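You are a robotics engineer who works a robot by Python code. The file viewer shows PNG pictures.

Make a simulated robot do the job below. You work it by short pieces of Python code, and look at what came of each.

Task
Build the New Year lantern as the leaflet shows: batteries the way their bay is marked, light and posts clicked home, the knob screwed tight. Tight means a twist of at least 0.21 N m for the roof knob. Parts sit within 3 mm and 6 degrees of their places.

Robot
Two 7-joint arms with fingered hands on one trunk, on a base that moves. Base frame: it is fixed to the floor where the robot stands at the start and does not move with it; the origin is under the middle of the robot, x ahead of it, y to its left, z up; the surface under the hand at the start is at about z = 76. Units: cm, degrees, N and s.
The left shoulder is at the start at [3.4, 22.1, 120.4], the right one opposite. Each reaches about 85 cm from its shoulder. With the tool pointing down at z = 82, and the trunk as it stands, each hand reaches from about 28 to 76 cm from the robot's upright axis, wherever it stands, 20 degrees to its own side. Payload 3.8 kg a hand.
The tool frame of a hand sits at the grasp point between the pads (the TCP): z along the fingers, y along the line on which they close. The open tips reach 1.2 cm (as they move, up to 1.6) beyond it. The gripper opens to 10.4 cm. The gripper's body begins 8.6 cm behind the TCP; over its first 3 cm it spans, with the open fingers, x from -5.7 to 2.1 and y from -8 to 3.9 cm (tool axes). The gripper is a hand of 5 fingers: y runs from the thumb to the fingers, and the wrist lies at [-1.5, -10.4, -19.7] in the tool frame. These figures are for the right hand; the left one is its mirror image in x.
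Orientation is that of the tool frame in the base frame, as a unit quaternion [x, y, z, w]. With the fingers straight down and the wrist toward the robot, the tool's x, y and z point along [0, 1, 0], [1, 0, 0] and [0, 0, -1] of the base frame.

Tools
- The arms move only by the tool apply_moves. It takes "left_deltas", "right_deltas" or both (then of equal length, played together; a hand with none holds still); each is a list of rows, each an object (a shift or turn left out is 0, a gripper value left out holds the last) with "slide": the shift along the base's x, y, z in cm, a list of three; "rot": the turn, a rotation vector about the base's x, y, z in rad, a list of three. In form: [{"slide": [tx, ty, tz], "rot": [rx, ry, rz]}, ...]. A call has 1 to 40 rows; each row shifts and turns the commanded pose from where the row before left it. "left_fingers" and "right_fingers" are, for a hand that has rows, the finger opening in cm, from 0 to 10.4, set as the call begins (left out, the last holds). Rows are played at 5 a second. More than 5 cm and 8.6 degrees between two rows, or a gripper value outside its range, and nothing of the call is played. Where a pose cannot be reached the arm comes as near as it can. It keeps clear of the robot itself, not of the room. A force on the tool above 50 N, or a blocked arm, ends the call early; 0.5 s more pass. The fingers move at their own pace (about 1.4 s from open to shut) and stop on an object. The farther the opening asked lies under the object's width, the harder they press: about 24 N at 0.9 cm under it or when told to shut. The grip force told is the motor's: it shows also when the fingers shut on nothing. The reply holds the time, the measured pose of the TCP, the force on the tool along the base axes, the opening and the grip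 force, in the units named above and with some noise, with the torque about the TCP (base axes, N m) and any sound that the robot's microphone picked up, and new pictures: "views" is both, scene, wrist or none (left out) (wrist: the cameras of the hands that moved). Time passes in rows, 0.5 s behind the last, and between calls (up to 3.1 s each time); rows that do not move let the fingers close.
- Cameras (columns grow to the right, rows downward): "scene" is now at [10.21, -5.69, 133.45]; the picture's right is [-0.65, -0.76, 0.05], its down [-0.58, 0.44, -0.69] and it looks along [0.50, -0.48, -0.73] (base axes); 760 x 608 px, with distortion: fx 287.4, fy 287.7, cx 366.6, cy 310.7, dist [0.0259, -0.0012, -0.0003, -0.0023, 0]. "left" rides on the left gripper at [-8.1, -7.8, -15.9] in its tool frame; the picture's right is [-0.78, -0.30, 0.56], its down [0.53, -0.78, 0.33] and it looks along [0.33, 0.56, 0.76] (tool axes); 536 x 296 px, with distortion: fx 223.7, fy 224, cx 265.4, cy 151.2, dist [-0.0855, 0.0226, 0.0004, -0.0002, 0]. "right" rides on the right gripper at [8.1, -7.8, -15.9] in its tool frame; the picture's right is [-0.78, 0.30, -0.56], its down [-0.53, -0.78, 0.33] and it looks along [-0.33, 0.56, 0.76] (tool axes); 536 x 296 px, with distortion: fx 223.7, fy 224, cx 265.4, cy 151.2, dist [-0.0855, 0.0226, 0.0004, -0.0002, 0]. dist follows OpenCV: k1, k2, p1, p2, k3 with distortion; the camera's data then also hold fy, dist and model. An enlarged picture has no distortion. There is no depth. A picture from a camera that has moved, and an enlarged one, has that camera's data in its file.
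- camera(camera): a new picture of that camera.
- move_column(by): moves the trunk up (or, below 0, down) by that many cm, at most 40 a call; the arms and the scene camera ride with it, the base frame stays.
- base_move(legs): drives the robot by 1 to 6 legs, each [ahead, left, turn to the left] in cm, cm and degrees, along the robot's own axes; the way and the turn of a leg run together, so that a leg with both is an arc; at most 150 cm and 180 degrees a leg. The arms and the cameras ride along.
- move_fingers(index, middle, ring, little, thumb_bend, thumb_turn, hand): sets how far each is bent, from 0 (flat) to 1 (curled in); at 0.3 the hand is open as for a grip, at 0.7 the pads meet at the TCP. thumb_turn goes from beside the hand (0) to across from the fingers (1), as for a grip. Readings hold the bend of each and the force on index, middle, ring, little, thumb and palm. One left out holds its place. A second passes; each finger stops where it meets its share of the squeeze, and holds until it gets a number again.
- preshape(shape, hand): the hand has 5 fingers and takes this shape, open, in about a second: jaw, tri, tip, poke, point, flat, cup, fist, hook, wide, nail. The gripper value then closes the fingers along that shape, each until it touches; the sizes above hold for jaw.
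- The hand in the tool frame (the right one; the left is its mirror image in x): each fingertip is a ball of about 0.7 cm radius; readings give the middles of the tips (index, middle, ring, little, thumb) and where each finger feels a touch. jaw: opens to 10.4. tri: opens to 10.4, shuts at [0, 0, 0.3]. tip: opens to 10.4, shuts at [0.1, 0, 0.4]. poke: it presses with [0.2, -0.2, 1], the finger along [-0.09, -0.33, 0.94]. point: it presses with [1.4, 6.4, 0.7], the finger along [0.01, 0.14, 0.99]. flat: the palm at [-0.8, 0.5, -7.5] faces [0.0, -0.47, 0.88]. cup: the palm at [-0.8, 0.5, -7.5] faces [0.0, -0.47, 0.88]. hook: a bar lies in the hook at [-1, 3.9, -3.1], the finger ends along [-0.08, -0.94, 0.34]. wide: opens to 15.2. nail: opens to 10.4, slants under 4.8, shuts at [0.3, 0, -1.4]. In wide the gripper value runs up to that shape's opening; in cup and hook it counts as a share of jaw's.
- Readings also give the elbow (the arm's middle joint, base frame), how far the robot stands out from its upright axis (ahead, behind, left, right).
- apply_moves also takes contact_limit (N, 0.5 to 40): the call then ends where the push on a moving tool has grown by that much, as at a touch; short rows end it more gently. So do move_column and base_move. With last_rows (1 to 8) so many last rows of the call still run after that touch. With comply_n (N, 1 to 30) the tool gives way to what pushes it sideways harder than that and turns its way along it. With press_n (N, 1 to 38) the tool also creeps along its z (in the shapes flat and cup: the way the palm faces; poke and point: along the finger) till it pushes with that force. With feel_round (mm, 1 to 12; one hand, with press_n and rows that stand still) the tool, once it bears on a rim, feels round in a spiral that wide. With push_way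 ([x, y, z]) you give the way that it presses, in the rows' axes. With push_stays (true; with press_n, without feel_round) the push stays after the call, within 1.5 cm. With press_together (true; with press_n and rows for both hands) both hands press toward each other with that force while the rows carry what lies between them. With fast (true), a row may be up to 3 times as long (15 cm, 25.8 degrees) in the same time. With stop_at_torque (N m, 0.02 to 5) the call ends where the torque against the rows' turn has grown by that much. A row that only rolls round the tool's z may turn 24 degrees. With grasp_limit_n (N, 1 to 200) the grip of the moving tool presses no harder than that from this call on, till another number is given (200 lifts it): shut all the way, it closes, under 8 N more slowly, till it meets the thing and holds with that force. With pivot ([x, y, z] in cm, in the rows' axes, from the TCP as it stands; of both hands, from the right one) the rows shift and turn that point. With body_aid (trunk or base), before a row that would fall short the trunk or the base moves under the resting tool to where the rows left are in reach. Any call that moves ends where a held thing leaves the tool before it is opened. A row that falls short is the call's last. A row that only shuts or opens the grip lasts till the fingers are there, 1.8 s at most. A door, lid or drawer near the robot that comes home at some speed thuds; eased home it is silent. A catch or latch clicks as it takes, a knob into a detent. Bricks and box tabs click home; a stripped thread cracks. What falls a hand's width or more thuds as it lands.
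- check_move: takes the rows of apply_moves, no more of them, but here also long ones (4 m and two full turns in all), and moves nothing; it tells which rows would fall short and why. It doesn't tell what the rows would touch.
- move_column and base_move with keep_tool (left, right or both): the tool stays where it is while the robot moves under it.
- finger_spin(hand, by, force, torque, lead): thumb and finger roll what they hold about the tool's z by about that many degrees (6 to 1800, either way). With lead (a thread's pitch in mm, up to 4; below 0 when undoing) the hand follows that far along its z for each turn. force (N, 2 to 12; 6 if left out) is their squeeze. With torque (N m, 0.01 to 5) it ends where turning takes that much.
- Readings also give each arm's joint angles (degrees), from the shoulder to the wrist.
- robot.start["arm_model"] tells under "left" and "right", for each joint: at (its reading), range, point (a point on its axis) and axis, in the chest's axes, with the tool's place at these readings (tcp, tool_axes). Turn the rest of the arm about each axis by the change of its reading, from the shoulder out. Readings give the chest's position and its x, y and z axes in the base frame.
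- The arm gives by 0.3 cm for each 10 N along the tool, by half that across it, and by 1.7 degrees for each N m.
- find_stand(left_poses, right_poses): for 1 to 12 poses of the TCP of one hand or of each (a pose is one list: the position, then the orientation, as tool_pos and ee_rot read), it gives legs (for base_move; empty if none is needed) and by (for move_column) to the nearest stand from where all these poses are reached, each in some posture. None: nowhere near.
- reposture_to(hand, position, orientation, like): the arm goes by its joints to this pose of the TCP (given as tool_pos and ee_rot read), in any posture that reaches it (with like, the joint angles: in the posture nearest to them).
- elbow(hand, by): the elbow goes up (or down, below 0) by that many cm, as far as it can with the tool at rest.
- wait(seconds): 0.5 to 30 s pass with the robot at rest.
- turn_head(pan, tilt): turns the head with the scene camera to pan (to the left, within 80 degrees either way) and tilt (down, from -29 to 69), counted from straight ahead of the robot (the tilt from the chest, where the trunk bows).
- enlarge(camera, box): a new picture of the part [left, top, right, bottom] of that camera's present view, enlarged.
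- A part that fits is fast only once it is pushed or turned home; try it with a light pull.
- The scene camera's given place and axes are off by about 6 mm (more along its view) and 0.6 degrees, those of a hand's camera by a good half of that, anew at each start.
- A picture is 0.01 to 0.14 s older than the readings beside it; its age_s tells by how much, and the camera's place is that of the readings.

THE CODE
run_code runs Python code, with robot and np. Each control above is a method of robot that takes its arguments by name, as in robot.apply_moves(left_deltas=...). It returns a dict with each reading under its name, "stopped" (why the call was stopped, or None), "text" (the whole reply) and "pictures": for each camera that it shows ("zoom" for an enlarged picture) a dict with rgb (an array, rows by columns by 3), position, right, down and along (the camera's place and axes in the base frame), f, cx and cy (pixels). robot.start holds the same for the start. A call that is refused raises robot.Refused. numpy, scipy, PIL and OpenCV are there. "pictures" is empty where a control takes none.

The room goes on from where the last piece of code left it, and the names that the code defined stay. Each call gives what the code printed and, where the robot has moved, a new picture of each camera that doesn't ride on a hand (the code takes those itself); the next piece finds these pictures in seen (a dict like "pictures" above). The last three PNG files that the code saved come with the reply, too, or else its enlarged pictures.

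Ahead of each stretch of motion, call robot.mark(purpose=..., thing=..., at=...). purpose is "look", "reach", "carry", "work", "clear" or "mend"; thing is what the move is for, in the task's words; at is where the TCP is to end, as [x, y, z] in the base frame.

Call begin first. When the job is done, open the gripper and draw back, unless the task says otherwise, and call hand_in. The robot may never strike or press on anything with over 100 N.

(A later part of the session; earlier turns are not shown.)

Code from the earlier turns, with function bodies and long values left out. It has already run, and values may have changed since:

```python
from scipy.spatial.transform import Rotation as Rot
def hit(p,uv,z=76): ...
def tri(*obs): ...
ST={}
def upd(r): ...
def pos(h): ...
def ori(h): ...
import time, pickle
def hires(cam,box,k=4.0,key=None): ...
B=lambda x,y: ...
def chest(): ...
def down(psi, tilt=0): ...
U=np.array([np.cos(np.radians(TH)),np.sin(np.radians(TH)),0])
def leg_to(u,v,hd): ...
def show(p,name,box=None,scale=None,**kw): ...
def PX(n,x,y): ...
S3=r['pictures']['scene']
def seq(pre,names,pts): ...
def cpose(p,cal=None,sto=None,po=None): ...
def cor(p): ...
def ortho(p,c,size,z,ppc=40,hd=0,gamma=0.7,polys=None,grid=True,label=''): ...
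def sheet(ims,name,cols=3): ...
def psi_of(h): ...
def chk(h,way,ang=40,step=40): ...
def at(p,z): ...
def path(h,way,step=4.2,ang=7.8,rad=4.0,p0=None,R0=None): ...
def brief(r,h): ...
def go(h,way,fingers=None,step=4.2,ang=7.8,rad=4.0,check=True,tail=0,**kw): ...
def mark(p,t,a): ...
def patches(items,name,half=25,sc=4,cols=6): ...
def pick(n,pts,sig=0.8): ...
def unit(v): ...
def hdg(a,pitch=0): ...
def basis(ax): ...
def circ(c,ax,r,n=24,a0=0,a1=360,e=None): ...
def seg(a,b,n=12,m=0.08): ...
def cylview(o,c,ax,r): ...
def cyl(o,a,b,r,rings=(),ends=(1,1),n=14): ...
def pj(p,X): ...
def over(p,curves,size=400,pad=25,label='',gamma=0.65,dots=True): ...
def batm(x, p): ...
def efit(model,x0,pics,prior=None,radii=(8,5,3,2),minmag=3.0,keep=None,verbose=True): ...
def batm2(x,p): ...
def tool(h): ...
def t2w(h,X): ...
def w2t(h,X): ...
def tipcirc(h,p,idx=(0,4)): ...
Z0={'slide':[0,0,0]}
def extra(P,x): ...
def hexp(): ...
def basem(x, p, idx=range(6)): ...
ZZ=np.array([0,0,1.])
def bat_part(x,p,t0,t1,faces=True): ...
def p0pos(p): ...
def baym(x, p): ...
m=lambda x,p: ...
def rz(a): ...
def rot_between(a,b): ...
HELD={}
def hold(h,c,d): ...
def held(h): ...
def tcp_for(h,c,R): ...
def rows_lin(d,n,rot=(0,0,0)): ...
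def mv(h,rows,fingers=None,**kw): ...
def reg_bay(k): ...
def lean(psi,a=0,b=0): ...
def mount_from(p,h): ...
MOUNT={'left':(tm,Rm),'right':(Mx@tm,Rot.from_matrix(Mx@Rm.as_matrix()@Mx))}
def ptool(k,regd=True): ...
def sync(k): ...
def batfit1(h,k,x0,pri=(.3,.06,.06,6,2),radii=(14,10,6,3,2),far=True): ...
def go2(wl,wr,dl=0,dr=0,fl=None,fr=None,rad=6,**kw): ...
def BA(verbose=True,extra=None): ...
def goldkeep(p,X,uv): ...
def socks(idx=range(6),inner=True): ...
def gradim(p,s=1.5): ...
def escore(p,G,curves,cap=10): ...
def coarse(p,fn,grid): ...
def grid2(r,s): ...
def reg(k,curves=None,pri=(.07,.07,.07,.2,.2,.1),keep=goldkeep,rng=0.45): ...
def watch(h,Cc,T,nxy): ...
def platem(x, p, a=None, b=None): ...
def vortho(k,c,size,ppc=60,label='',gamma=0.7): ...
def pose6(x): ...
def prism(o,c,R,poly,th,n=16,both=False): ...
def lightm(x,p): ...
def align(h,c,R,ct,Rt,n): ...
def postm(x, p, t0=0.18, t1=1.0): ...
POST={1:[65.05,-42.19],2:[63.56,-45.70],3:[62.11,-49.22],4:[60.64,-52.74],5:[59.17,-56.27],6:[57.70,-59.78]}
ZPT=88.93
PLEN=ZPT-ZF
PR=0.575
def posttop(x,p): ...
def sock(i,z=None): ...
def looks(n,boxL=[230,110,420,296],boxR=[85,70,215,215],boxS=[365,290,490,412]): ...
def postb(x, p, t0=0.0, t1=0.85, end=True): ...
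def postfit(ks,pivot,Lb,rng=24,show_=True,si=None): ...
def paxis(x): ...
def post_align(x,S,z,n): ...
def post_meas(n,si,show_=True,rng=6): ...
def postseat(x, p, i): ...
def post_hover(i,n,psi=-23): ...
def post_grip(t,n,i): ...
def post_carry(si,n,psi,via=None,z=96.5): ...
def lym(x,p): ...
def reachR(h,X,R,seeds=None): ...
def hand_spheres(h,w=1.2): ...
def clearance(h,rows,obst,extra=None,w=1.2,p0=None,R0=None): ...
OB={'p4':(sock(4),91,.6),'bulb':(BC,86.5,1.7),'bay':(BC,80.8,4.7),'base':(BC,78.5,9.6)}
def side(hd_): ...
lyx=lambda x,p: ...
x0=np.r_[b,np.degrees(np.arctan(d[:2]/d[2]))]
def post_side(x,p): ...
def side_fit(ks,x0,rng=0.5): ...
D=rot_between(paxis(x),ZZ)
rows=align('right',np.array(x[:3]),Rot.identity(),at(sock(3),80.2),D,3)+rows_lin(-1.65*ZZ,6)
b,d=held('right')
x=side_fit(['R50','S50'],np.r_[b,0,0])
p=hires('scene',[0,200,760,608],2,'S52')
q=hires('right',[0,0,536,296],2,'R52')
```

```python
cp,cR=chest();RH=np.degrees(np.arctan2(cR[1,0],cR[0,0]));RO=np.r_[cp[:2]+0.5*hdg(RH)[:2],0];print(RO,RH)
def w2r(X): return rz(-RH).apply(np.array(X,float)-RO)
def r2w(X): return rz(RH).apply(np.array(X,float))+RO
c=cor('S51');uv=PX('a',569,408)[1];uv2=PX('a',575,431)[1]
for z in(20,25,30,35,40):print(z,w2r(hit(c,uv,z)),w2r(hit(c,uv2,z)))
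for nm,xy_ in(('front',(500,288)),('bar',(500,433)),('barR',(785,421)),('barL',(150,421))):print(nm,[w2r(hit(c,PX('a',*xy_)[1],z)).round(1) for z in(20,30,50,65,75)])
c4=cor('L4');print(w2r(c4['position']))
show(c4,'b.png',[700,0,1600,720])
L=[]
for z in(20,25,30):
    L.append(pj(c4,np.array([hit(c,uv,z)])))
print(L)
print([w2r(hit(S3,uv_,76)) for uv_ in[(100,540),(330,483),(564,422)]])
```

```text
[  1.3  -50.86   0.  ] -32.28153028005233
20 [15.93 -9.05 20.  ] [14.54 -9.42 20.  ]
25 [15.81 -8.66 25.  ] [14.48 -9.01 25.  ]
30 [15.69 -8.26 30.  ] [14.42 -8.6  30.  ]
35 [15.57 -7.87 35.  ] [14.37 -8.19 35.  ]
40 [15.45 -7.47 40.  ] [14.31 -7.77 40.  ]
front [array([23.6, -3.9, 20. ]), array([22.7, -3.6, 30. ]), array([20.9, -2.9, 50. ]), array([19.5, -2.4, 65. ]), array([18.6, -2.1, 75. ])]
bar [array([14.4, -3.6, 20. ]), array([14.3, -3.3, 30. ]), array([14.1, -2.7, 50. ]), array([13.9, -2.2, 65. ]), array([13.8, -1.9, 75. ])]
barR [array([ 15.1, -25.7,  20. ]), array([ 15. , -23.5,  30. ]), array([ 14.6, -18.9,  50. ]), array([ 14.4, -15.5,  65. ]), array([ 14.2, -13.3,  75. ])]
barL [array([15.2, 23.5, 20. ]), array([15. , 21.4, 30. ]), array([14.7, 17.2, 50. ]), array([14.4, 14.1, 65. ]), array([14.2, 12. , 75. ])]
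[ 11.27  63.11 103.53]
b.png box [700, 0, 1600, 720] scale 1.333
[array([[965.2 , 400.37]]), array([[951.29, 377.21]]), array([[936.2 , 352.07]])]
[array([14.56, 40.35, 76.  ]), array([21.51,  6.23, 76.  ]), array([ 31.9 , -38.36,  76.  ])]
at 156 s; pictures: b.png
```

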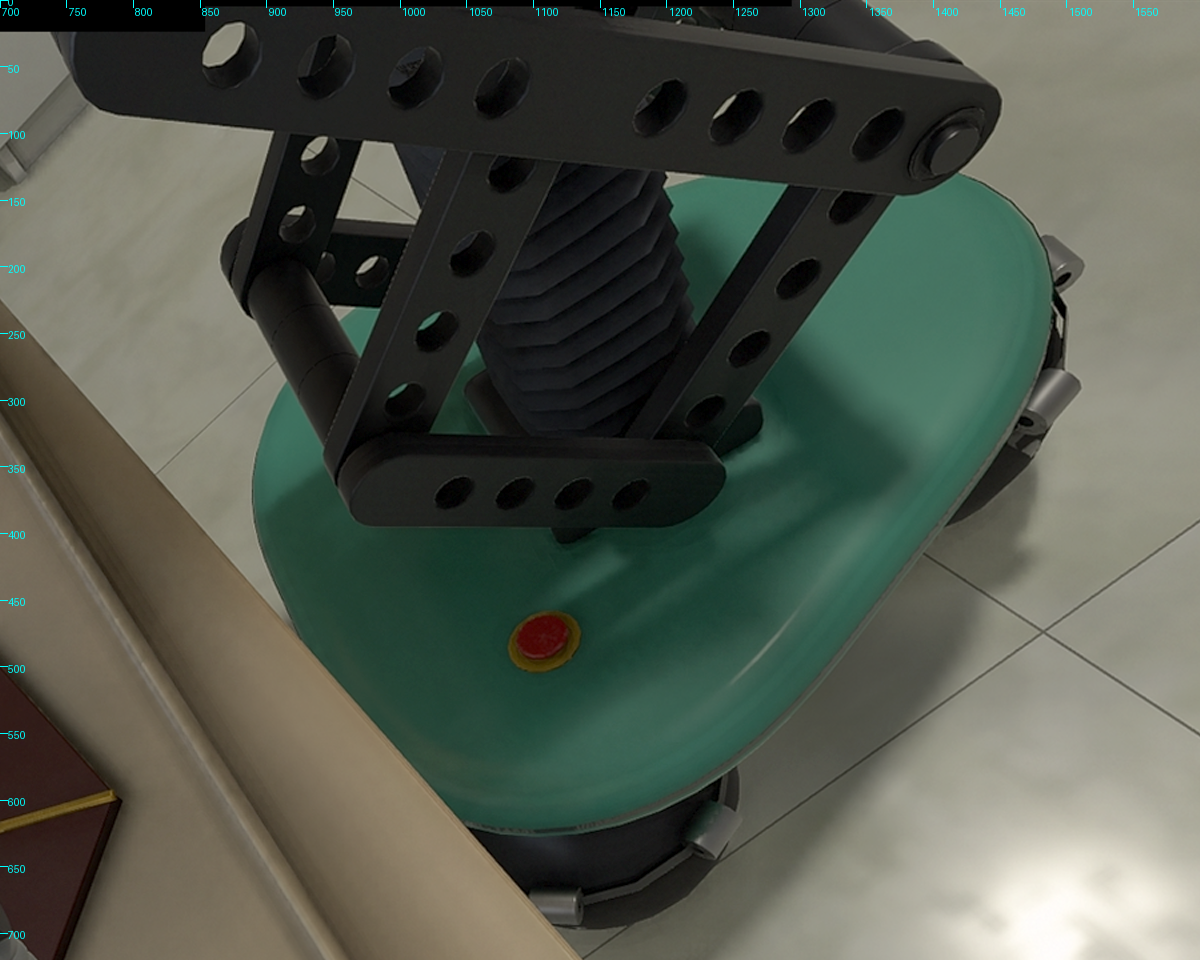

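```python
def Rr(z,y):
    z=unit(z);y=unit(np.array(y)-z*(z@np.array(y)));return rz(RH)*Rot.from_matrix(np.array([np.cross(y,z),y,z]).T)
def fs(h,X,R):
    try: t=robot.find_stand(**{h+'_poses':[[float(v) for v in np.r_[r2w(X),R.as_quat()]]]})
    except Exception as e: return str(e)
    return t['text'].replace('\n',' ')[:260]
for X in[(16,-9,27),(16,-9,35),(22,-12,27),(30,-20,27),(20,-40,20),(20,-40,10),(20,-35,2),(35,-25,2)]:
    print(X,fs('right',X,Rr([0,0,-1],[0,1,0])))
```

```text
(16, -9, 27) legs: [[-7.5, 15.0, 0.0]] by: -20.0
(16, -9, 35) legs: [[-7.5, 0.0, 0.0]] by: -20.0
(22, -12, 27) legs: [[-7.5, 0.0, 0.0], [0.0, 0.0, 15.0]] by: -20.0
(30, -20, 27) legs: [[0.0, -7.5, 0.0], [0.0, 0.0, 15.0]] by: -20.0
(20, -40, 20) legs: [[-15.0, -45.0, 0.0], [0.0, 0.0, 60.0]] by: -20.0
(20, -40, 10) legs: None by: None
(20, -35, 2) legs: None by: None
(35, -25, 2) legs: None by: None
at 156 s; pictures: scene
```

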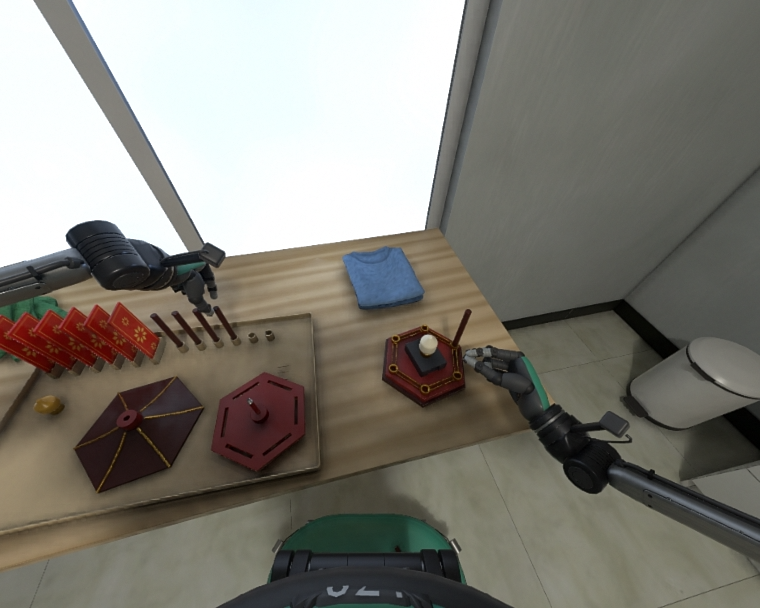

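```python
def watch2(h,Cc,T,nxy,up_pref):
    t,Rm_=MOUNT[h];dc=Rm_.apply(unit([nxy[0],nxy[1],1]));d=unit(np.array(T)-Cc);R0_=rot_between(dc,d);out=[]
    for a in range(0,360,15):
        R=Rot.from_rotvec(np.radians(a)*d)*R0_;P=np.array(Cc)-R.apply(t);e,q=reachR(h,P,R)
        out.append((round(np.degrees((R*ori(h).inv()).magnitude())),round(e,1),P,R,q))
    return sorted(out,key=lambda o:(o[1]>0,o[0]))
for Cc in[(16,-48,68),(22,-44,62)]:
    for o in watch2('right',r2w(Cc),r2w([10,-10,25]),(-0.45,0.0),None)[:4]:
        print(Cc,o[0],o[1],'tcp',w2r(o[2]),'wrist',w2r(o[2]+o[3].apply([-1.5,-10.4,-19.7])),'z',rz(-RH).apply(o[3].apply([0,0,1])),'y',rz(-RH).apply(o[3].apply([0,1,0])),o[4].round())
print(w2r(pos('right')),w2r(t2w('right',[-1.5,-10.4,-19.7])))
```

```text
(16, -48, 68) 74 0.0 tcp [  8.88 -41.66  51.01] wrist [  8.94 -55.96  68.15] z [-0.37  0.79 -0.49] y [ 0.58 -0.21 -0.78] [  9.  39. -77.  11. -15.  58. 142.]
(16, -48, 68) 80 0 tcp [  7.38 -40.57  52.18] wrist [  7.69 -54.43  69.68] z [-0.29  0.84 -0.45] y [ 0.39 -0.33 -0.86] [  5.  54. -80.  41. -15.  42. 161.]
(16, -48, 68) 88 0 tcp [  6.35 -39.19  53.54] wrist [  7.04 -52.67  71.33] z [-0.2   0.88 -0.43] y [ 0.16 -0.41 -0.9 ] [  20.   60. -110.   55.    5.   34.  169.]
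(16, -48, 68) 98 0 tcp [  5.85 -37.62  55.  ] wrist [  7.03 -50.79  72.99] z [-0.1   0.9  -0.43] y [-0.07 -0.44 -0.9 ] [-19.   9.  45.  66.  36. -83.  29.]
(22, -44, 62) 97 0 tcp [ 10.07 -35.42  49.2 ] wrist [ 13.77 -48.94  66.58] z [-0.28  0.88 -0.39] y [ 0.04 -0.4  -0.92] [ -2.  17.  31.  36.  36. -72.  19.]
(22, -44, 62) 106 0 tcp [  9.74 -33.88  50.73] wrist [ 13.95 -47.08  68.24] z [-0.18  0.89 -0.41] y [-0.19 -0.44 -0.88] [ -9.  13.  31.  51.  32. -79.  39.]
(22, -44, 62) 117 0 tcp [  9.98 -32.24  52.16] wrist [ 14.75 -45.21  69.69] z [-0.09  0.9  -0.44] y [-0.42 -0.43 -0.8 ] [ -2.  52. -54.  60. 104. -49.  75.]
(22, -44, 62) 128 0 tcp [ 10.75 -30.61  53.41] wrist [ 16.12 -43.47  70.85] z [-0.    0.88 -0.48] y [-0.63 -0.38 -0.68] [  4.  56. -65.  66. 107. -49.  94.]
[ 41.07 -19.04  86.64] [ 24.13 -33.46  84.78]
at 156 s; pictures: none, as the robot has not moved
```

```python
o=watch2('right',r2w([17,-48,70]),r2w([10,-10,25]),(-0.45,0.0),None)[0];PV,RV=o[2],o[3];print(w2r(PV))
way=[(pos('right')-8*hdg(36)+[0,0,1],None),(r2w([20,-42,87]),None),(r2w([12,-44,72]),RV),(PV,None)]
rows=path('right',way,rad=6);print(len(rows),robot.check_move(right_deltas=rows)['text'].split('\n')[0])
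def table_clear(h,rows,p0=None,R0=None,extra=None):
    S=hand_spheres(h,2.5)
    if extra is not None:S=np.vstack([S,extra])
    p=pos(h) if p0 is None else np.array(p0,float);R=ori(h) if R0 is None else R0;best=(99,)
    e0=hit(S3,(330,483),76);e1=hit(S3,(564,422),76);t=unit(e1-e0);n=np.array([-t[1],t[0],0]);n*=np.sign(n@U)
    for i,rw in enumerate(rows):
        for _ in range(3):
            p=p+np.array(rw['slide'])/3;R=Rot.from_rotvec(np.array(rw.get('rot',[0,0,0]))/3)*R;X=p+R.apply(S[:,:3])
            d=np.hypot(np.maximum(-(X-e0)@n,0),np.maximum(np.maximum(X[:,2]-76,71-X[:,2]),0))-S[:,3];j=d.argmin()
            if d[j]<best[0]:best=(round(float(d[j]),1),i,int(j))
    return best
print(table_clear('right',rows),clearance('right',rows,OB))
```

```text
[  9.87 -42.23  52.81]
24 every row is in reach
(4.8, 0, 28) {'p4': (4.9, 0, 11), 'bulb': (5.7, 0, 10), 'bay': (5.4, 0, 10), 'base': (4.0, 0, 15), 'table': (-25.6, 23, 11)}
at 156 s; pictures: scene
```

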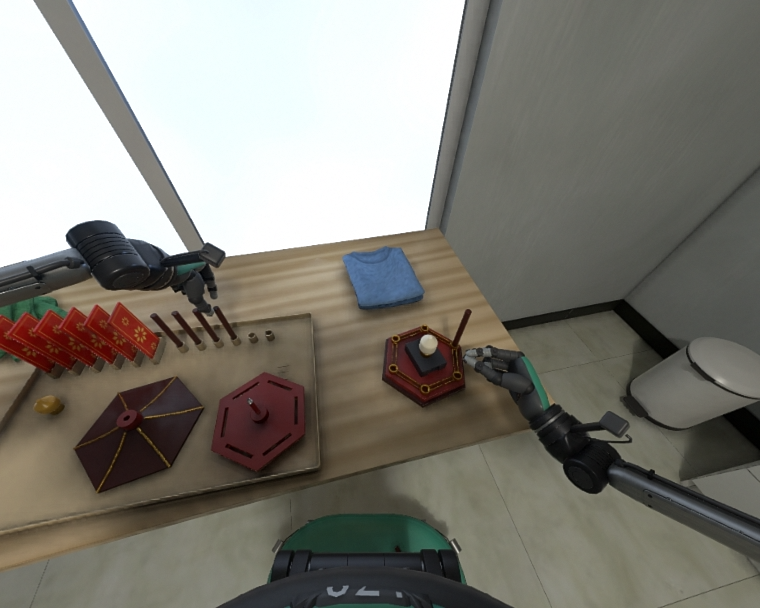

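```python
mark('mend','fallen post',PV)
r=go('right',way,rad=6,fingers=2.5);print(ST['right_joint angles'],w2r(ST['right_elbow']),ST['chest position'])
q=hires('right',[0,0,330,296],4,'R53');show(q,'a.png')
p=hires('scene',[250,440,560,608],5,'S53');show(p,'b.png',scale=0.6)
```

```text
t 161.6 right pos [-13.4  -91.73  52.71] psi -50.7 z [ 0.09  0.86 -0.5 ] F [-1.2, -1.0, -0.4] T [0.01, -0.03, -0.01] w 2.45 gf 0.1 ff [0.0, 0.0, 0.0, 0.0, 0.1, 0.0] | stopped: None
[-4.4, 45.5, -36.4, 32.1, -53.6, 54.4, 153.2] [  2.28 -41.68  98.45] [0.78, -50.68, 120.66]
a.png box [0, 0, 1438, 1283] scale 0.779
b.png box [0, 0, 1532, 822] scale 0.600
at 162 s; pictures: scene, a.png, b.png
```

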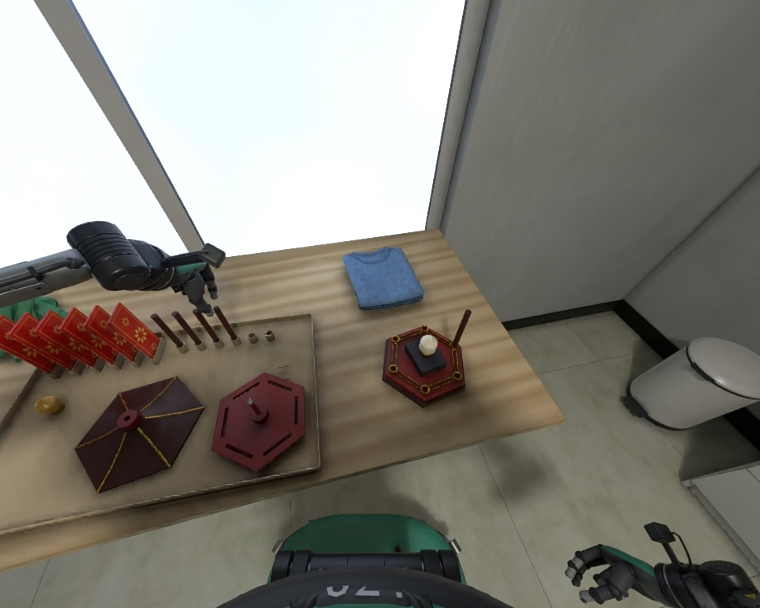

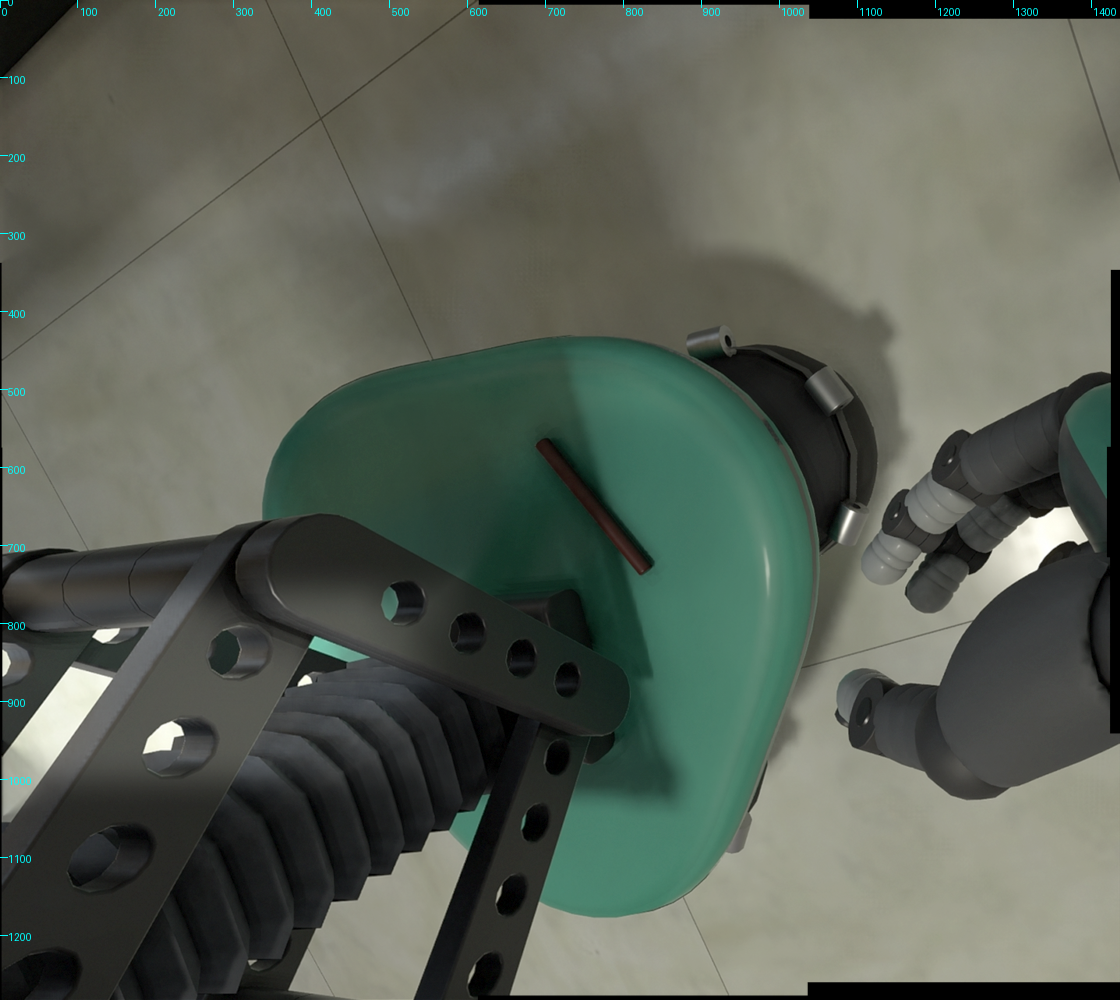

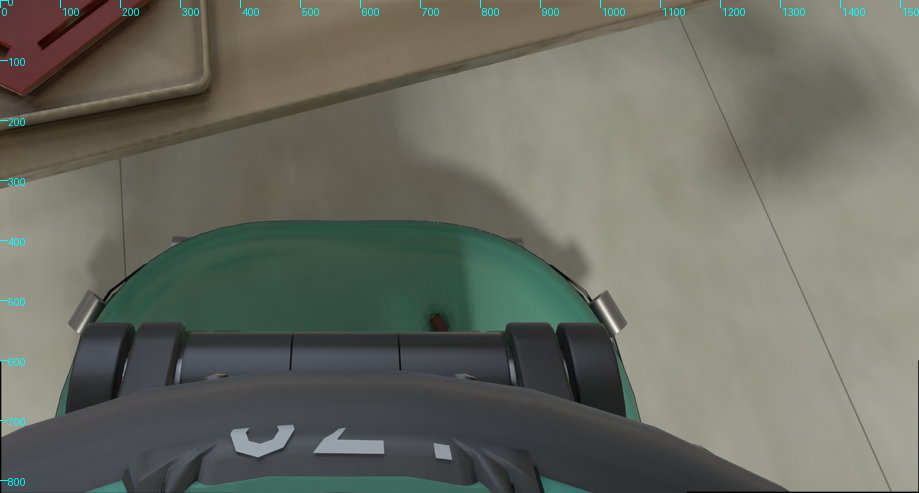

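```python
F1,res=tri(PX('a',543,443),PX('b',435,316)) if False else tri((cor('R53'),PX('a',543,443)[1]),(cor('S53'),PX('b',435,316)[1]));print(w2r(F1),res)
c=cor('R53');F2=hit(c,PX('a',646,569)[1],F1[2]);print(w2r(F2),np.linalg.norm(F2-F1))
for z in(18,20,22,24):print(z,np.linalg.norm(hit(c,PX('a',646,569)[1],z)-hit(c,PX('a',543,443)[1],z)))
print('barR',[w2r(tri((c,PX('a',*a)[1]),(cor('S53'),PX('b',*b)[1]))[0]) for a,b in[((290,520),(595,325)),((130,570),(400,345))]])
for uv in[(600,700),(570,600),(820,560),(570,337),(950,420),(800,660)]:print(uv,w2r(hit(c,PX('a',*uv)[1],F1[2]-0.6)))
```

```text
[15.46 -8.42 26.77] [0.09, 0.09]
[  4.93 -14.79  26.77] 12.306537304256109
18 14.678287333935073
20 14.1185357747681
22 13.55878421560112
24 12.999032656434144
barR [array([ 14.51, -18.2 ,  51.13]), array([13.17, -3.97, 49.31])]
(600, 700) [-6.07 -7.01 26.17]
(570, 600) [ 2.72 -6.62 26.17]
(820, 560) [  4.38 -28.74  26.17]
(570, 337) [ 22.56 -12.54  26.17]
(950, 420) [ 12.98 -39.44  26.17]
(800, 660) [ -3.17 -25.69  26.17]
at 162 s; pictures: none, as the robot has not moved
```

```python
f1=w2r(F1);f2=w2r(F2);pdr=unit(f1-f2);PH=np.degrees(np.arctan2(pdr[1],pdr[0]));print(PH)
def Rl(psi,lam=0,roll=0): return rz(RH)*lean(psi,lam,roll)
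t0=time.time()
for nm,X in(('F1',f1-1.2*pdr),('F2',f2+1.2*pdr)):
  for ps in(PH+90,PH-90):
    for lam in(-60,-40,-20,0,20,40,60):
        R=Rl(ps,lam);print(nm,round(ps),lam,'wrist',(X+rz(-RH).apply(R.apply([-1.5,-10.4,-19.7]))).round(0),fs('right',X+[0,0,0.7],R))
print(time.time()-t0)
```

```text
31.170485333786196
F1 121 -60 wrist [  6. -26.  38.] legs: [[-22.5, -15.0, 0.0], [0.0, 0.0, 30.0]] by: -20.0
F1 121 -40 wrist [ 10. -24.  43.] legs: [[-15.0, 7.5, 0.0]] by: -20.0
F1 121 -20 wrist [ 15. -21.  46.] legs: [[-7.5, 15.0, 0.0]] by: -20.0
F1 121 0 wrist [ 21. -17.  46.] legs: [[-7.5, 15.0, 0.0]] by: -20.0
F1 121 20 wrist [ 27. -14.  45.] legs: [[0.0, 22.5, 0.0]] by: -20.0
F1 121 40 wrist [ 32. -11.  41.] legs: [[-7.5, -30.0, 0.0], [0.0, 0.0, 90.0]] by: -20.0
F1 121 60 wrist [35. -9. 35.] legs: None by: None
F1 -59 -60 wrist [23.  8. 38.] legs: [[0.0, 22.5, 0.0], [0.0, 0.0, 15.0]] by: -20.0
F1 -59 -40 wrist [19.  6. 43.] legs: [[0.0, 22.5, 0.0], [0.0, 0.0, 15.0]] by: -20.0
F1 -59 -20 wrist [14.  3. 46.] legs: [[0.0, 30.0, 0.0]] by: -20.0
F1 -59 0 wrist [ 8. -1. 46.] legs: [[0.0, 22.5, 0.0]] by: -20.0
F1 -59 20 wrist [ 2. -4. 45.] legs: [[-7.5, 22.5, 0.0]] by: -20.0
F1 -59 40 wrist [-3. -7. 41.] legs: [[-7.5, 15.0, 0.0]] by: -20.0
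F1 -59 60 wrist [-6. -9. 35.] legs: None by: None
F2 121 -60 wrist [ -3. -32.  38.] legs: [[-30.0, -15.0, 0.0], [0.0, 0.0, 30.0]] by: -20.0
F2 121 -40 wrist [  1. -29.  43.] legs: [[-22.5, 7.5, 0.0]] by: -20.0
F2 121 -20 wrist [  7. -26.  46.] legs: [[-7.5, 15.0, 0.0]] by: -20.0
F2 121 0 wrist [ 13. -22.  46.] legs: [[-7.5, 15.0, 0.0]] by: -20.0
F2 121 20 wrist [ 18. -19.  45.] legs: [[-7.5, 15.0, 0.0]] by: -20.0
F2 121 40 wrist [ 23. -16.  41.] legs: [[-15.0, -37.5, 0.0], [0.0, 0.0, 90.0]] by: -20.0
F2 121 60 wrist [ 27. -14.  35.] legs: None by: None
F2 -59 -60 wrist [15.  3. 38.] legs: [[0.0, 30.0, 0.0]] by: -20.0
F2 -59 -40 wrist [10.  1. 43.] legs: [[0.0, 22.5, 0.0]] by: -20.0
F2 -59 -20 wrist [ 5. -3. 46.] legs: [[-7.5, 22.5, 0.0]] by: -20.0
F2 -59 0 wrist [-1. -6. 46.] legs: [[-7.5, 15.0, 0.0]] by: -20.0
F2 -59 20 wrist [-6. -9. 45.] legs: [[-15.0, 15.0, 0.0]] by: -20.0
F2 -59 40 wrist [-11. -12.  41.] legs: [[-15.0, 15.0, 0.0]] by: -20.0
F2 -59 60 wrist [-15. -14.  35.] legs: None by: None
5.376755475997925
at 162 s; pictures: scene
```

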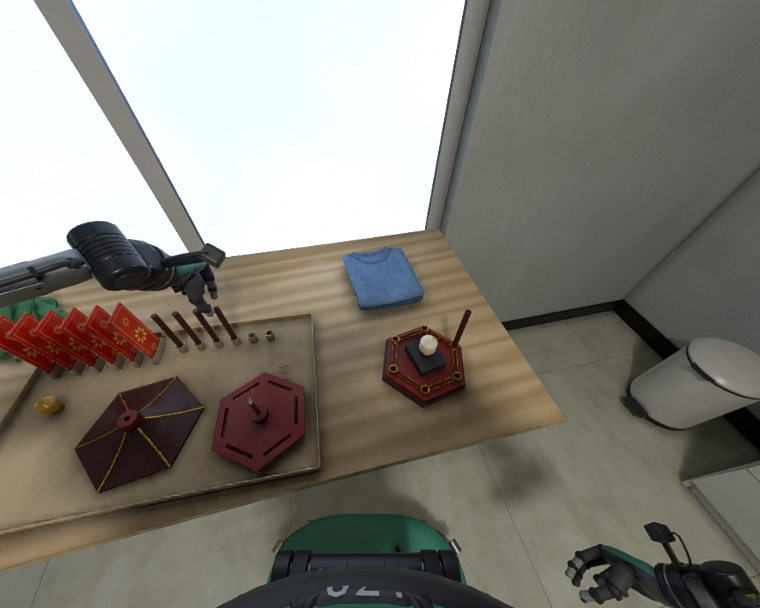

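```python
def ok(h,X,R):
    t=robot.find_stand(**{h+'_poses':[[float(v) for v in np.r_[r2w(X),R.as_quat()]]]});return t['legs'],t['by']
print(ok('right',(23.5,-24,27),Rl(90)),ok('right',(23.5,-30,50),Rl(90)))
R=Rl(121)
for z in(27.5,30,34):
    print('z',z,' y:',list(range(-30,-5,3)))
    for x in range(26,3,-3):
        print('%3d'%x,' '.join('%4s'%((lambda l:('%d'%l[1]) if l[0]==[] else '.')(ok('right',(x,y,z),R))) for y in range(-30,-5,3)))
```

```text
([], -20.0) ([], -10.0)
z 27.5  y: [-30, -27, -24, -21, -18, -15, -12, -9, -6]
 26    .    .  -20    .    .    .    .    .    .
 23    .  -20  -20    .    .    .    .    .    .
 20    .  -20    .    .    .    .    .    .    .
 17    .  -20    .    .    .    .    .    .    .
 14  -20    .    .    .    .    .    .    .    .
 11  -20    .    .    .    .    .    .    .    .
  8    .    .    .    .    .    .    .    .    .
  5    .    .    .    .    .    .    .    .    .
z 30  y: [-30, -27, -24, -21, -18, -15, -12, -9, -6]
 26    .    .    .    .    .    .    .    .    .
 23    .    .    .  -20    .    .    .  -20    .
 20    .    .    .  -20  -20  -20    .    .  -20
 17    .    .  -20    .    .    .    .    .    .
 14    .  -20  -20    .    .    .    .    .    .
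 11  -20  -20  -20    .    .    .    .    .    .
  8  -20  -20  -20    .    .    .    .    .    .
  5  -20  -20  -20    .    .    .    .    .    .
z 34  y: [-30, -27, -24, -21, -18, -15, -12, -9, -6]
 26    .  -20  -20  -20  -20  -20  -20  -20  -20
 23  -20  -20  -20  -20  -20  -20  -20  -20  -20
 20  -20  -20  -20  -20  -20    .    .    .    .
 17  -20  -20  -20    .    .    .    .    .    .
 14  -20  -20  -20    .    .    .    .    .    .
 11  -20  -20  -20    .    .    .    .    .    .
  8  -20  -20  -20    .    .    .    .    .    .
  5  -20  -20  -20    .    .    .    .    .    .
at 162 s; pictures: scene
```

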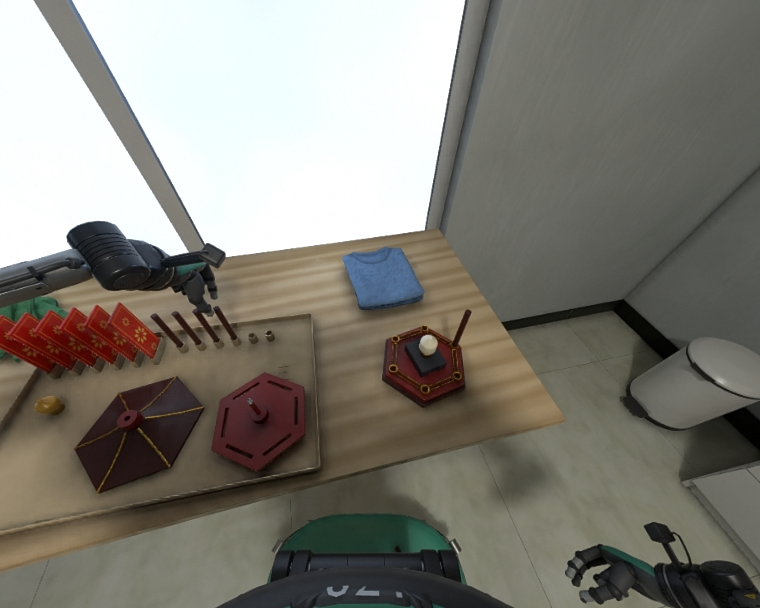

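```python
mark('reach','post',at(POST[4],88))
r=mv('left',[{'slide':[0,0,0.7]}])
r=upd(robot.preshape(shape='tri',hand='left'))
r=mv('left',rows_lin([0,0,-0.6],2)+[Z0],fingers=2.6,grasp_limit_n=10)
def post_look(i,n):
    q=hires('left',[230,110,420,296],5,'L%d'%n);sync('L%d'%n);c=cor('L%d'%n)
    g=coarse(c,lambda g:posttop(at(POST[i],ZPT)+[g[0],g[1],0],c),grid2(0.5,0.05))
    x=efit(posttop,at(POST[i],ZPT)+[g[0],g[1],0],[c],prior=[.3,.3,.02],radii=(5,3,2));t=w2t('left',x[:3]);print('post top in tool',t,ST['left_fingertips'])
    over(c,posttop(x,c)+tipcirc('left',c,(0,1,4)),500,dots=False).save('a.png');return t
t=post_look(4,54)
```

```text
t 162.2 left pos [ 60.6  -52.55  91.2 ] psi -23.0 z [-0.01  0.   -1.  ] F [0.0, -0.2, 0.4] T [0.0, -0.02, -0.03] w 2.56 gf 0.1 ff [0.0, 0.0, 0.0, 0.0, 0.0, 0.1] | stopped: None
t 164.2 left pos [ 60.59 -52.54  90.63] psi -22.8 z [-0.01  0.   -1.  ] F [-0.2, -0.5, -0.6] T [0.01, 0.01, -0.03] w 4.1 gf 0.0 ff [0.0, 0.0, 0.1, 0.0, 0.0, 0.1] | stopped: None
fit 60.61 -52.65 88.93 | sd 0.02 0.01 0.02 | med px 0.46 n 72
post top in tool [-0.05  0.02  1.74] [[-0.88, 2.52, 0.34], [0.88, 2.37, 0.37], [2.45, -0.71, -5.59], [3.68, -0.8, -6.24], [-0.03, -3.05, 0.34]]
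at 164 s; pictures: scene, a.png
```

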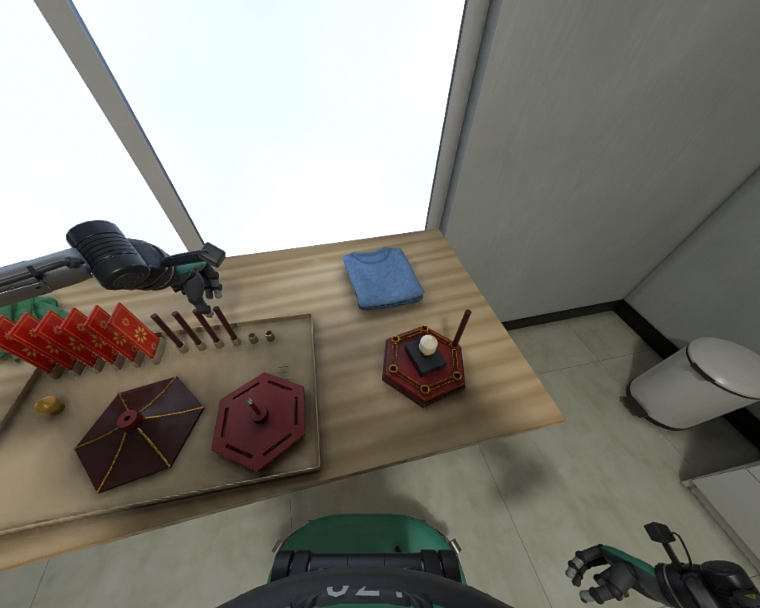

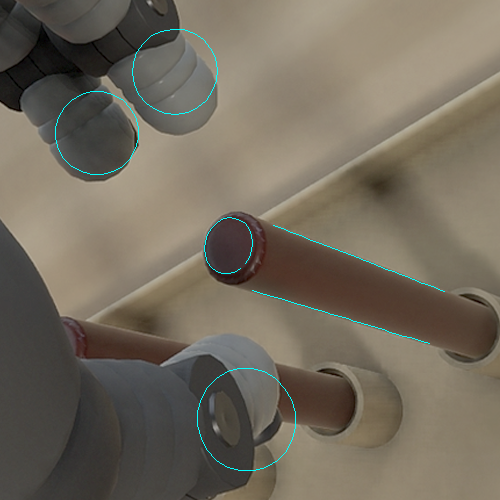

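```python
r=mv('left',rows_lin(ori('left').apply([t[0],t[1]-0.22,t[2]+1.15]),3))
r=mv('left',[Z0]*5,fingers=0.2,grasp_limit_n=10);print(ST['left_touch'],ST['left_fingertips'])
q=hires('left',[230,110,420,296],5,'L55');sync('L55');c=cor('L55')
over(c,posttop(at(POST[4],ZPT),c)+tipcirc('left',c,(0,1,4)),700,dots=False).save('a.png')
```

```text
t 165.4 left pos [ 60.45 -52.39  87.85] psi -22.8 z [-0.01  0.   -1.  ] F [-0.5, 0.1, 0.2] T [-0.02, -0.03, -0.03] w 2.55 gf 0.0 ff [0.0, 0.1, 0.0, 0.1, 0.1, 0.1] | stopped: None
t 167.5 left pos [ 60.48 -52.38  87.86] psi -23.0 z [-0.01 -0.   -1.  ] F [-0.1, -0.2, 0.7] T [-0.04, -0.03, 0.0] w 0.27 gf 8.4 ff [5.8, 2.9, 0.0, 0.0, 6.7, 0.0] | stopped: None
[[-0.51, 0.42, 0.56], [0.56, 0.28, 0.38], None, None, [0.13, -0.62, 0.3]] [[-0.95, 0.67, 0.46], [0.87, 0.43, 0.33], [2.43, -0.54, -6.3], [3.59, -0.68, -6.9], [0.15, -1.14, 0.38]]
at 168 s; pictures: scene, a.png
```

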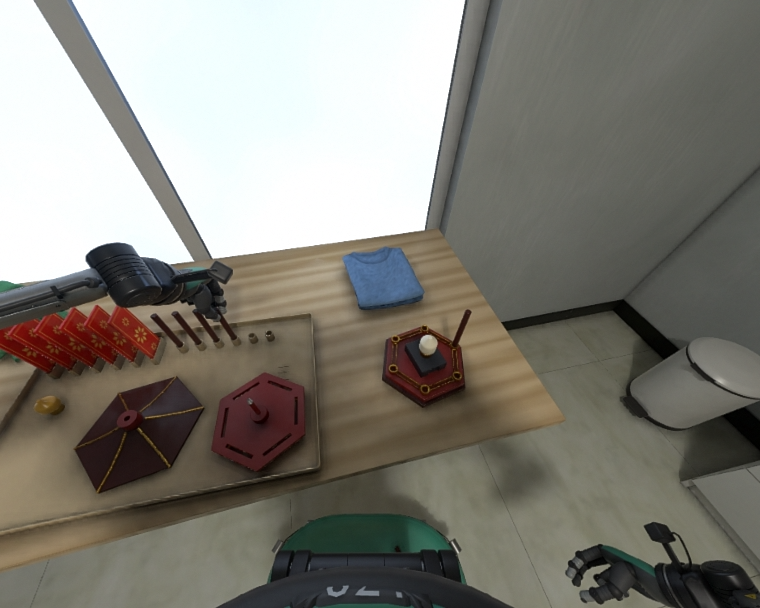

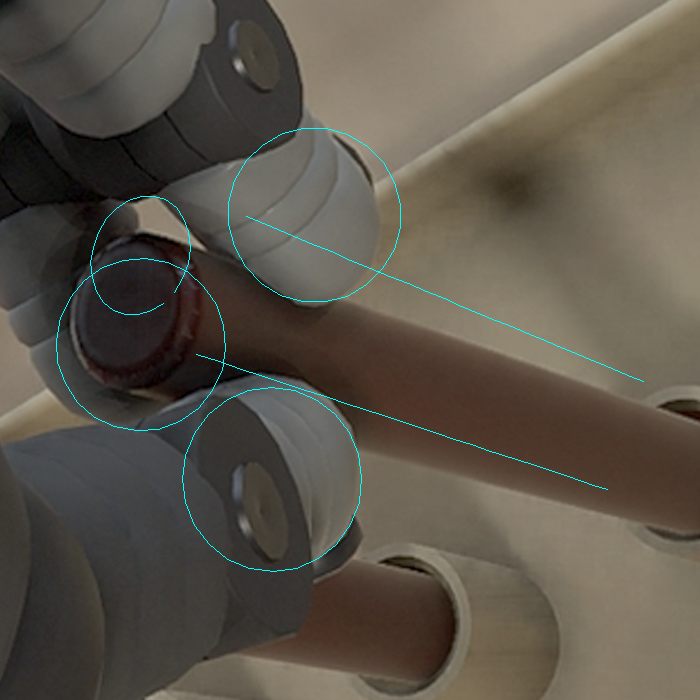

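```python
def fingcrop(n):
    hires('left',[230,150,340,240],5,'L%s'%n);sync('L%s'%n);c=cor('L%s'%n);return over(c,[t2w('left',np.array([[0,0,-1.5],[0,0,6.]]))],500,pad=70)
i1=fingcrop(56)
mark('carry','post',at(sock(5),90))
r=mv('left',rows_lin([0,0,1.2],3)+[Z0]*10);print(ST['left_touch'],ST['left_fingertips'])
i2=fingcrop(57);sheet([i1,i2],'a.png',2)
```

```text
t 170.3 left pos [ 60.18 -52.48  89.06] psi -23.0 z [-0.01  0.   -1.  ] F [0.0, 0.3, -0.1] T [0.0, 0.01, 0.02] w 0.18 gf 10.1 ff [6.6, 4.0, 0.0, 0.1, 8.6, 0.1] | stopped: None
[[-0.65, 0.42, 0.43], [0.46, 0.24, 0.42], None, None, [0.01, -0.54, 0.28]] [[-0.98, 0.59, 0.34], [0.87, 0.43, 0.33], [2.52, -0.53, -6.55], [3.69, -0.59, -6.91], [0.15, -1.14, 0.38]]
at 170 s; pictures: scene, a.png
```

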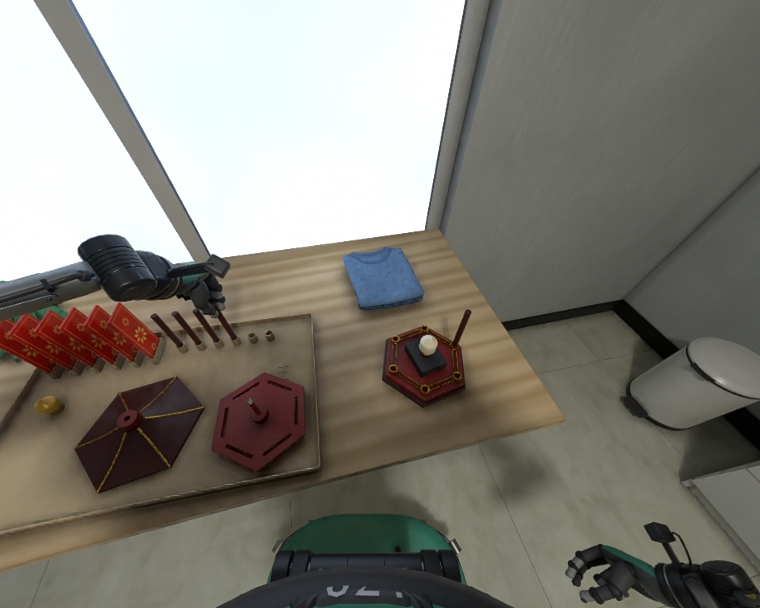

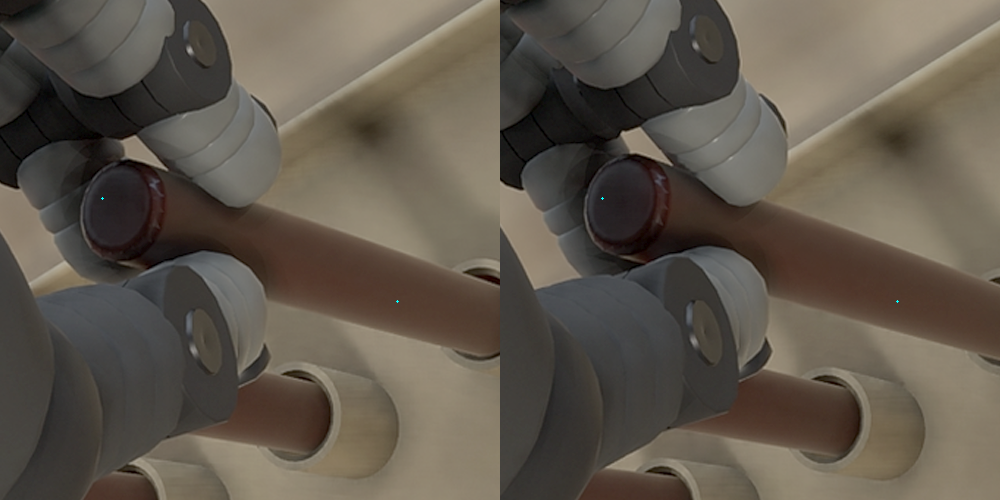

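```python
CAMS=['L','S']
def looks(n,boxL=[230,110,420,296],boxR=[85,70,215,215],boxS=[365,290,490,412]):
    if 'L' in CAMS:hires('left',boxL,5,'L%s'%n)
    if 'R' in CAMS:hires('right',boxR,6,'R%s'%n)
    if 'S' in CAMS:hires('scene',boxS,6,'S%s'%n)
    for c in 'RSL':
        if c in CAMS: reg(c+str(n))
    return [c+str(n) for c in CAMS]
def post_meas(n,si,rng=6,use=None):
    ks=looks(n);ks=[k for k in ks if use is None or k[0] in use];b,d=held('left');ps=[cor(k) for k in ks];Gs=[gradim(p) for p in ps];piv=b+d*11.0;t0=np.degrees(np.arctan(d[:2]/d[2]));best=(-1,)
    def mod(x,p):
        out=postb(x,p,0,0.8 if p['cam']!='left' else 0.72)
        if p['cam']=='left': out.append(circ(x[:3]+paxis(x)*PLEN,paxis(x),0.46,24,0,345))
        return out
    for g in grid2(rng,0.6):
        t=t0+g;dd=paxis(np.r_[0,0,0,t]);x=np.r_[piv-dd*11.0,t];s=sum(escore(p,G,postb(x,p,0,0.75,False)) for p,G in zip(ps,Gs))
        if s>best[0]:best=(s,x)
    x=efit(mod,best[1],ps,prior=[.5,.5,.12,3,3],radii=(12,8,5,3,2))
    sheet([over(p,mod(x,p)+socks([si]),550,pad=30) for p in ps],'a.png',3)
    hold('left',x[:3],paxis(x));print('bottom-socket',x[:3]-sock(si),'tilt',x[3:],'in tool',*HELD['left']);return x
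def post_carry(si,n,psi,via,z=94.5,zb=80.9):
    S=sock(si);mark('carry','post',at(S,89.7));p=pos('left');Rt=down(psi)
    way=[(at(p,z-2),None),(at(p,z)+[-2,-3.5,0],None)]+[(at(v,z),Rt if j==len(via)-1 else None) for j,v in enumerate(via)]+[(at(tcp_for('left',S,Rt),z-0.5),Rt),(tcp_for('left',at(S,zb),Rt),None)]
    r=go('left',way,rad=5,step=3.0,ang=6);print(ST['left_touch'],ST['left_fingertips'][:2],ST['left_fingertips'][4])
    if r['stopped']: return None
    return post_meas(n,si,rng=9)
HELD['left']=(np.array([0,0,11.45]),np.array([0,0,-1.]))
x=post_carry(5,58,-50,[[45,-82]])
```

```text
t 174.3 left pos [ 39.25 -90.51  92.3 ] psi -50.1 z [ 0.  0. -1.] F [-0.1, 0.2, 0.9] T [-0.01, 0.02, 0.02] w 0.18 gf 9.6 ff [8.3, 5.2, 0.0, 0.0, 8.1, 0.1] | stopped: None
[[-0.6, 0.31, 0.4], [0.48, 0.27, 0.54], None, None, [0.02, -0.41, 0.25]] [[-0.91, 0.66, 0.38], [0.87, 0.43, 0.33]] [-0.02, -0.98, 0.22]
S58 reg fit 0.02 0.03 0.04 0.14 -0.03 -0.09 | sd 0.06 0.06 0.05 0.07 0.07 0.06 | med px 0.24 n 173
L58 reg fit -0.01 0.01 0.01 0.07 -0.14 -0.13 | sd 0.07 0.07 0.05 0.04 0.04 0.04 | med px 0.22 n 79
fit 39.11 -90.35 80.94 1.00 -1.19 | sd 0.02 0.01 0.03 0.15 0.09 | med px 0.26 n 164
bottom-socket [0.07 0.09 1.32] tilt [ 1.   -1.19] in tool [-0.08 -0.29 11.22] [-0.    0.03 -1.  ]
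at 174 s; pictures: scene, a.png
```

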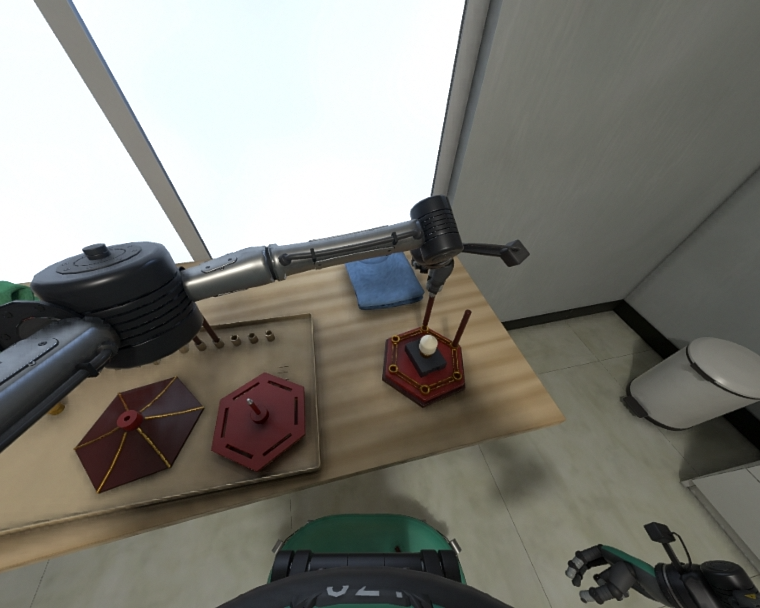

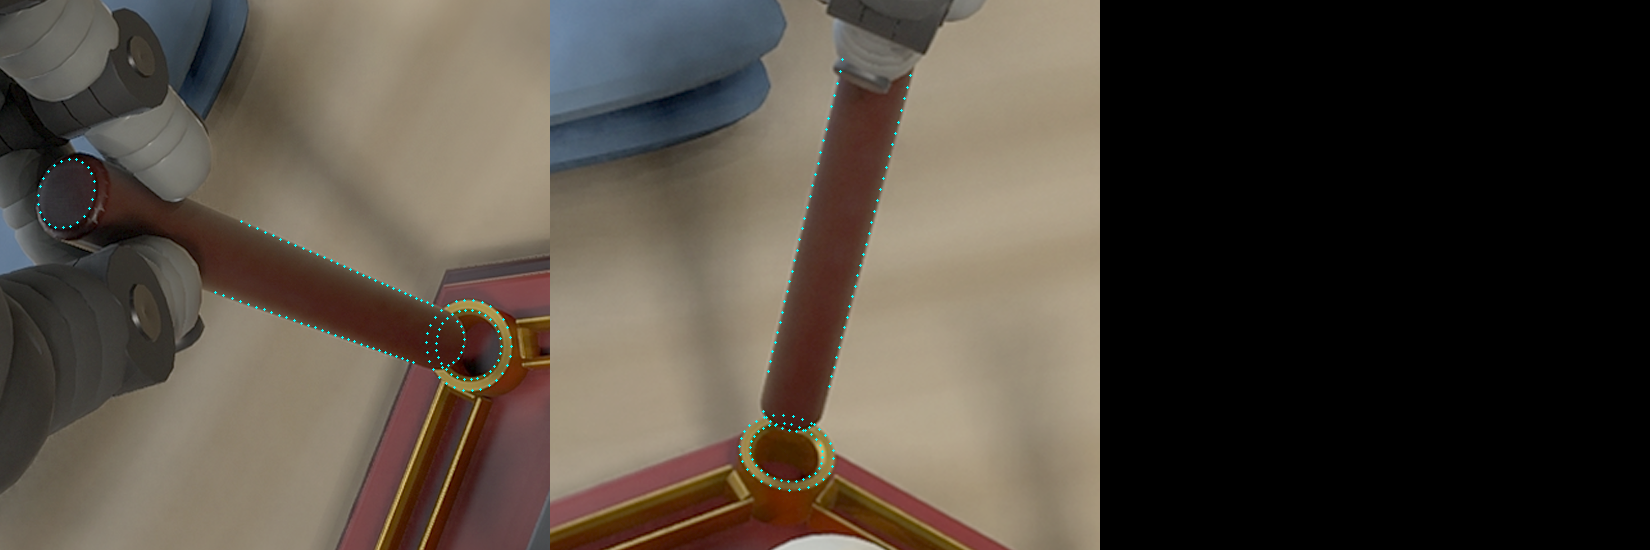

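```python
r=mv('left',post_align(x,sock(5),79.9,4)+[Z0]*2)
x=post_meas(59,5,rng=2.4)
```

```text
t 175.6 left pos [ 38.9  -90.32  91.02] psi -50.0 z [ 0.02 -0.02 -1.  ] F [-1.1, -0.3, -0.6] T [0.0, 0.02, -0.02] w 0.17 gf 10.4 ff [8.8, 5.8, 0.0, 0.1, 8.2, 0.1] | stopped: None
S59 reg fit 0.02 0.04 0.04 0.14 -0.04 -0.09 | sd 0.06 0.06 0.05 0.07 0.07 0.06 | med px 0.25 n 170
L59 reg fit -0.01 0.02 0.04 0.12 -0.00 -0.13 | sd 0.07 0.07 0.05 0.03 0.04 0.03 | med px 0.24 n 81
fit 39.04 -90.24 79.78 -0.36 -0.68 | sd 0.02 0.01 0.03 0.15 0.09 | med px 0.29 n 164
bottom-socket [0.   0.2  0.16] tilt [-0.36 -0.68] in tool [ 0.07 -0.34 11.22] [-0.01  0.03 -1.  ]
at 176 s; pictures: scene, a.png
```

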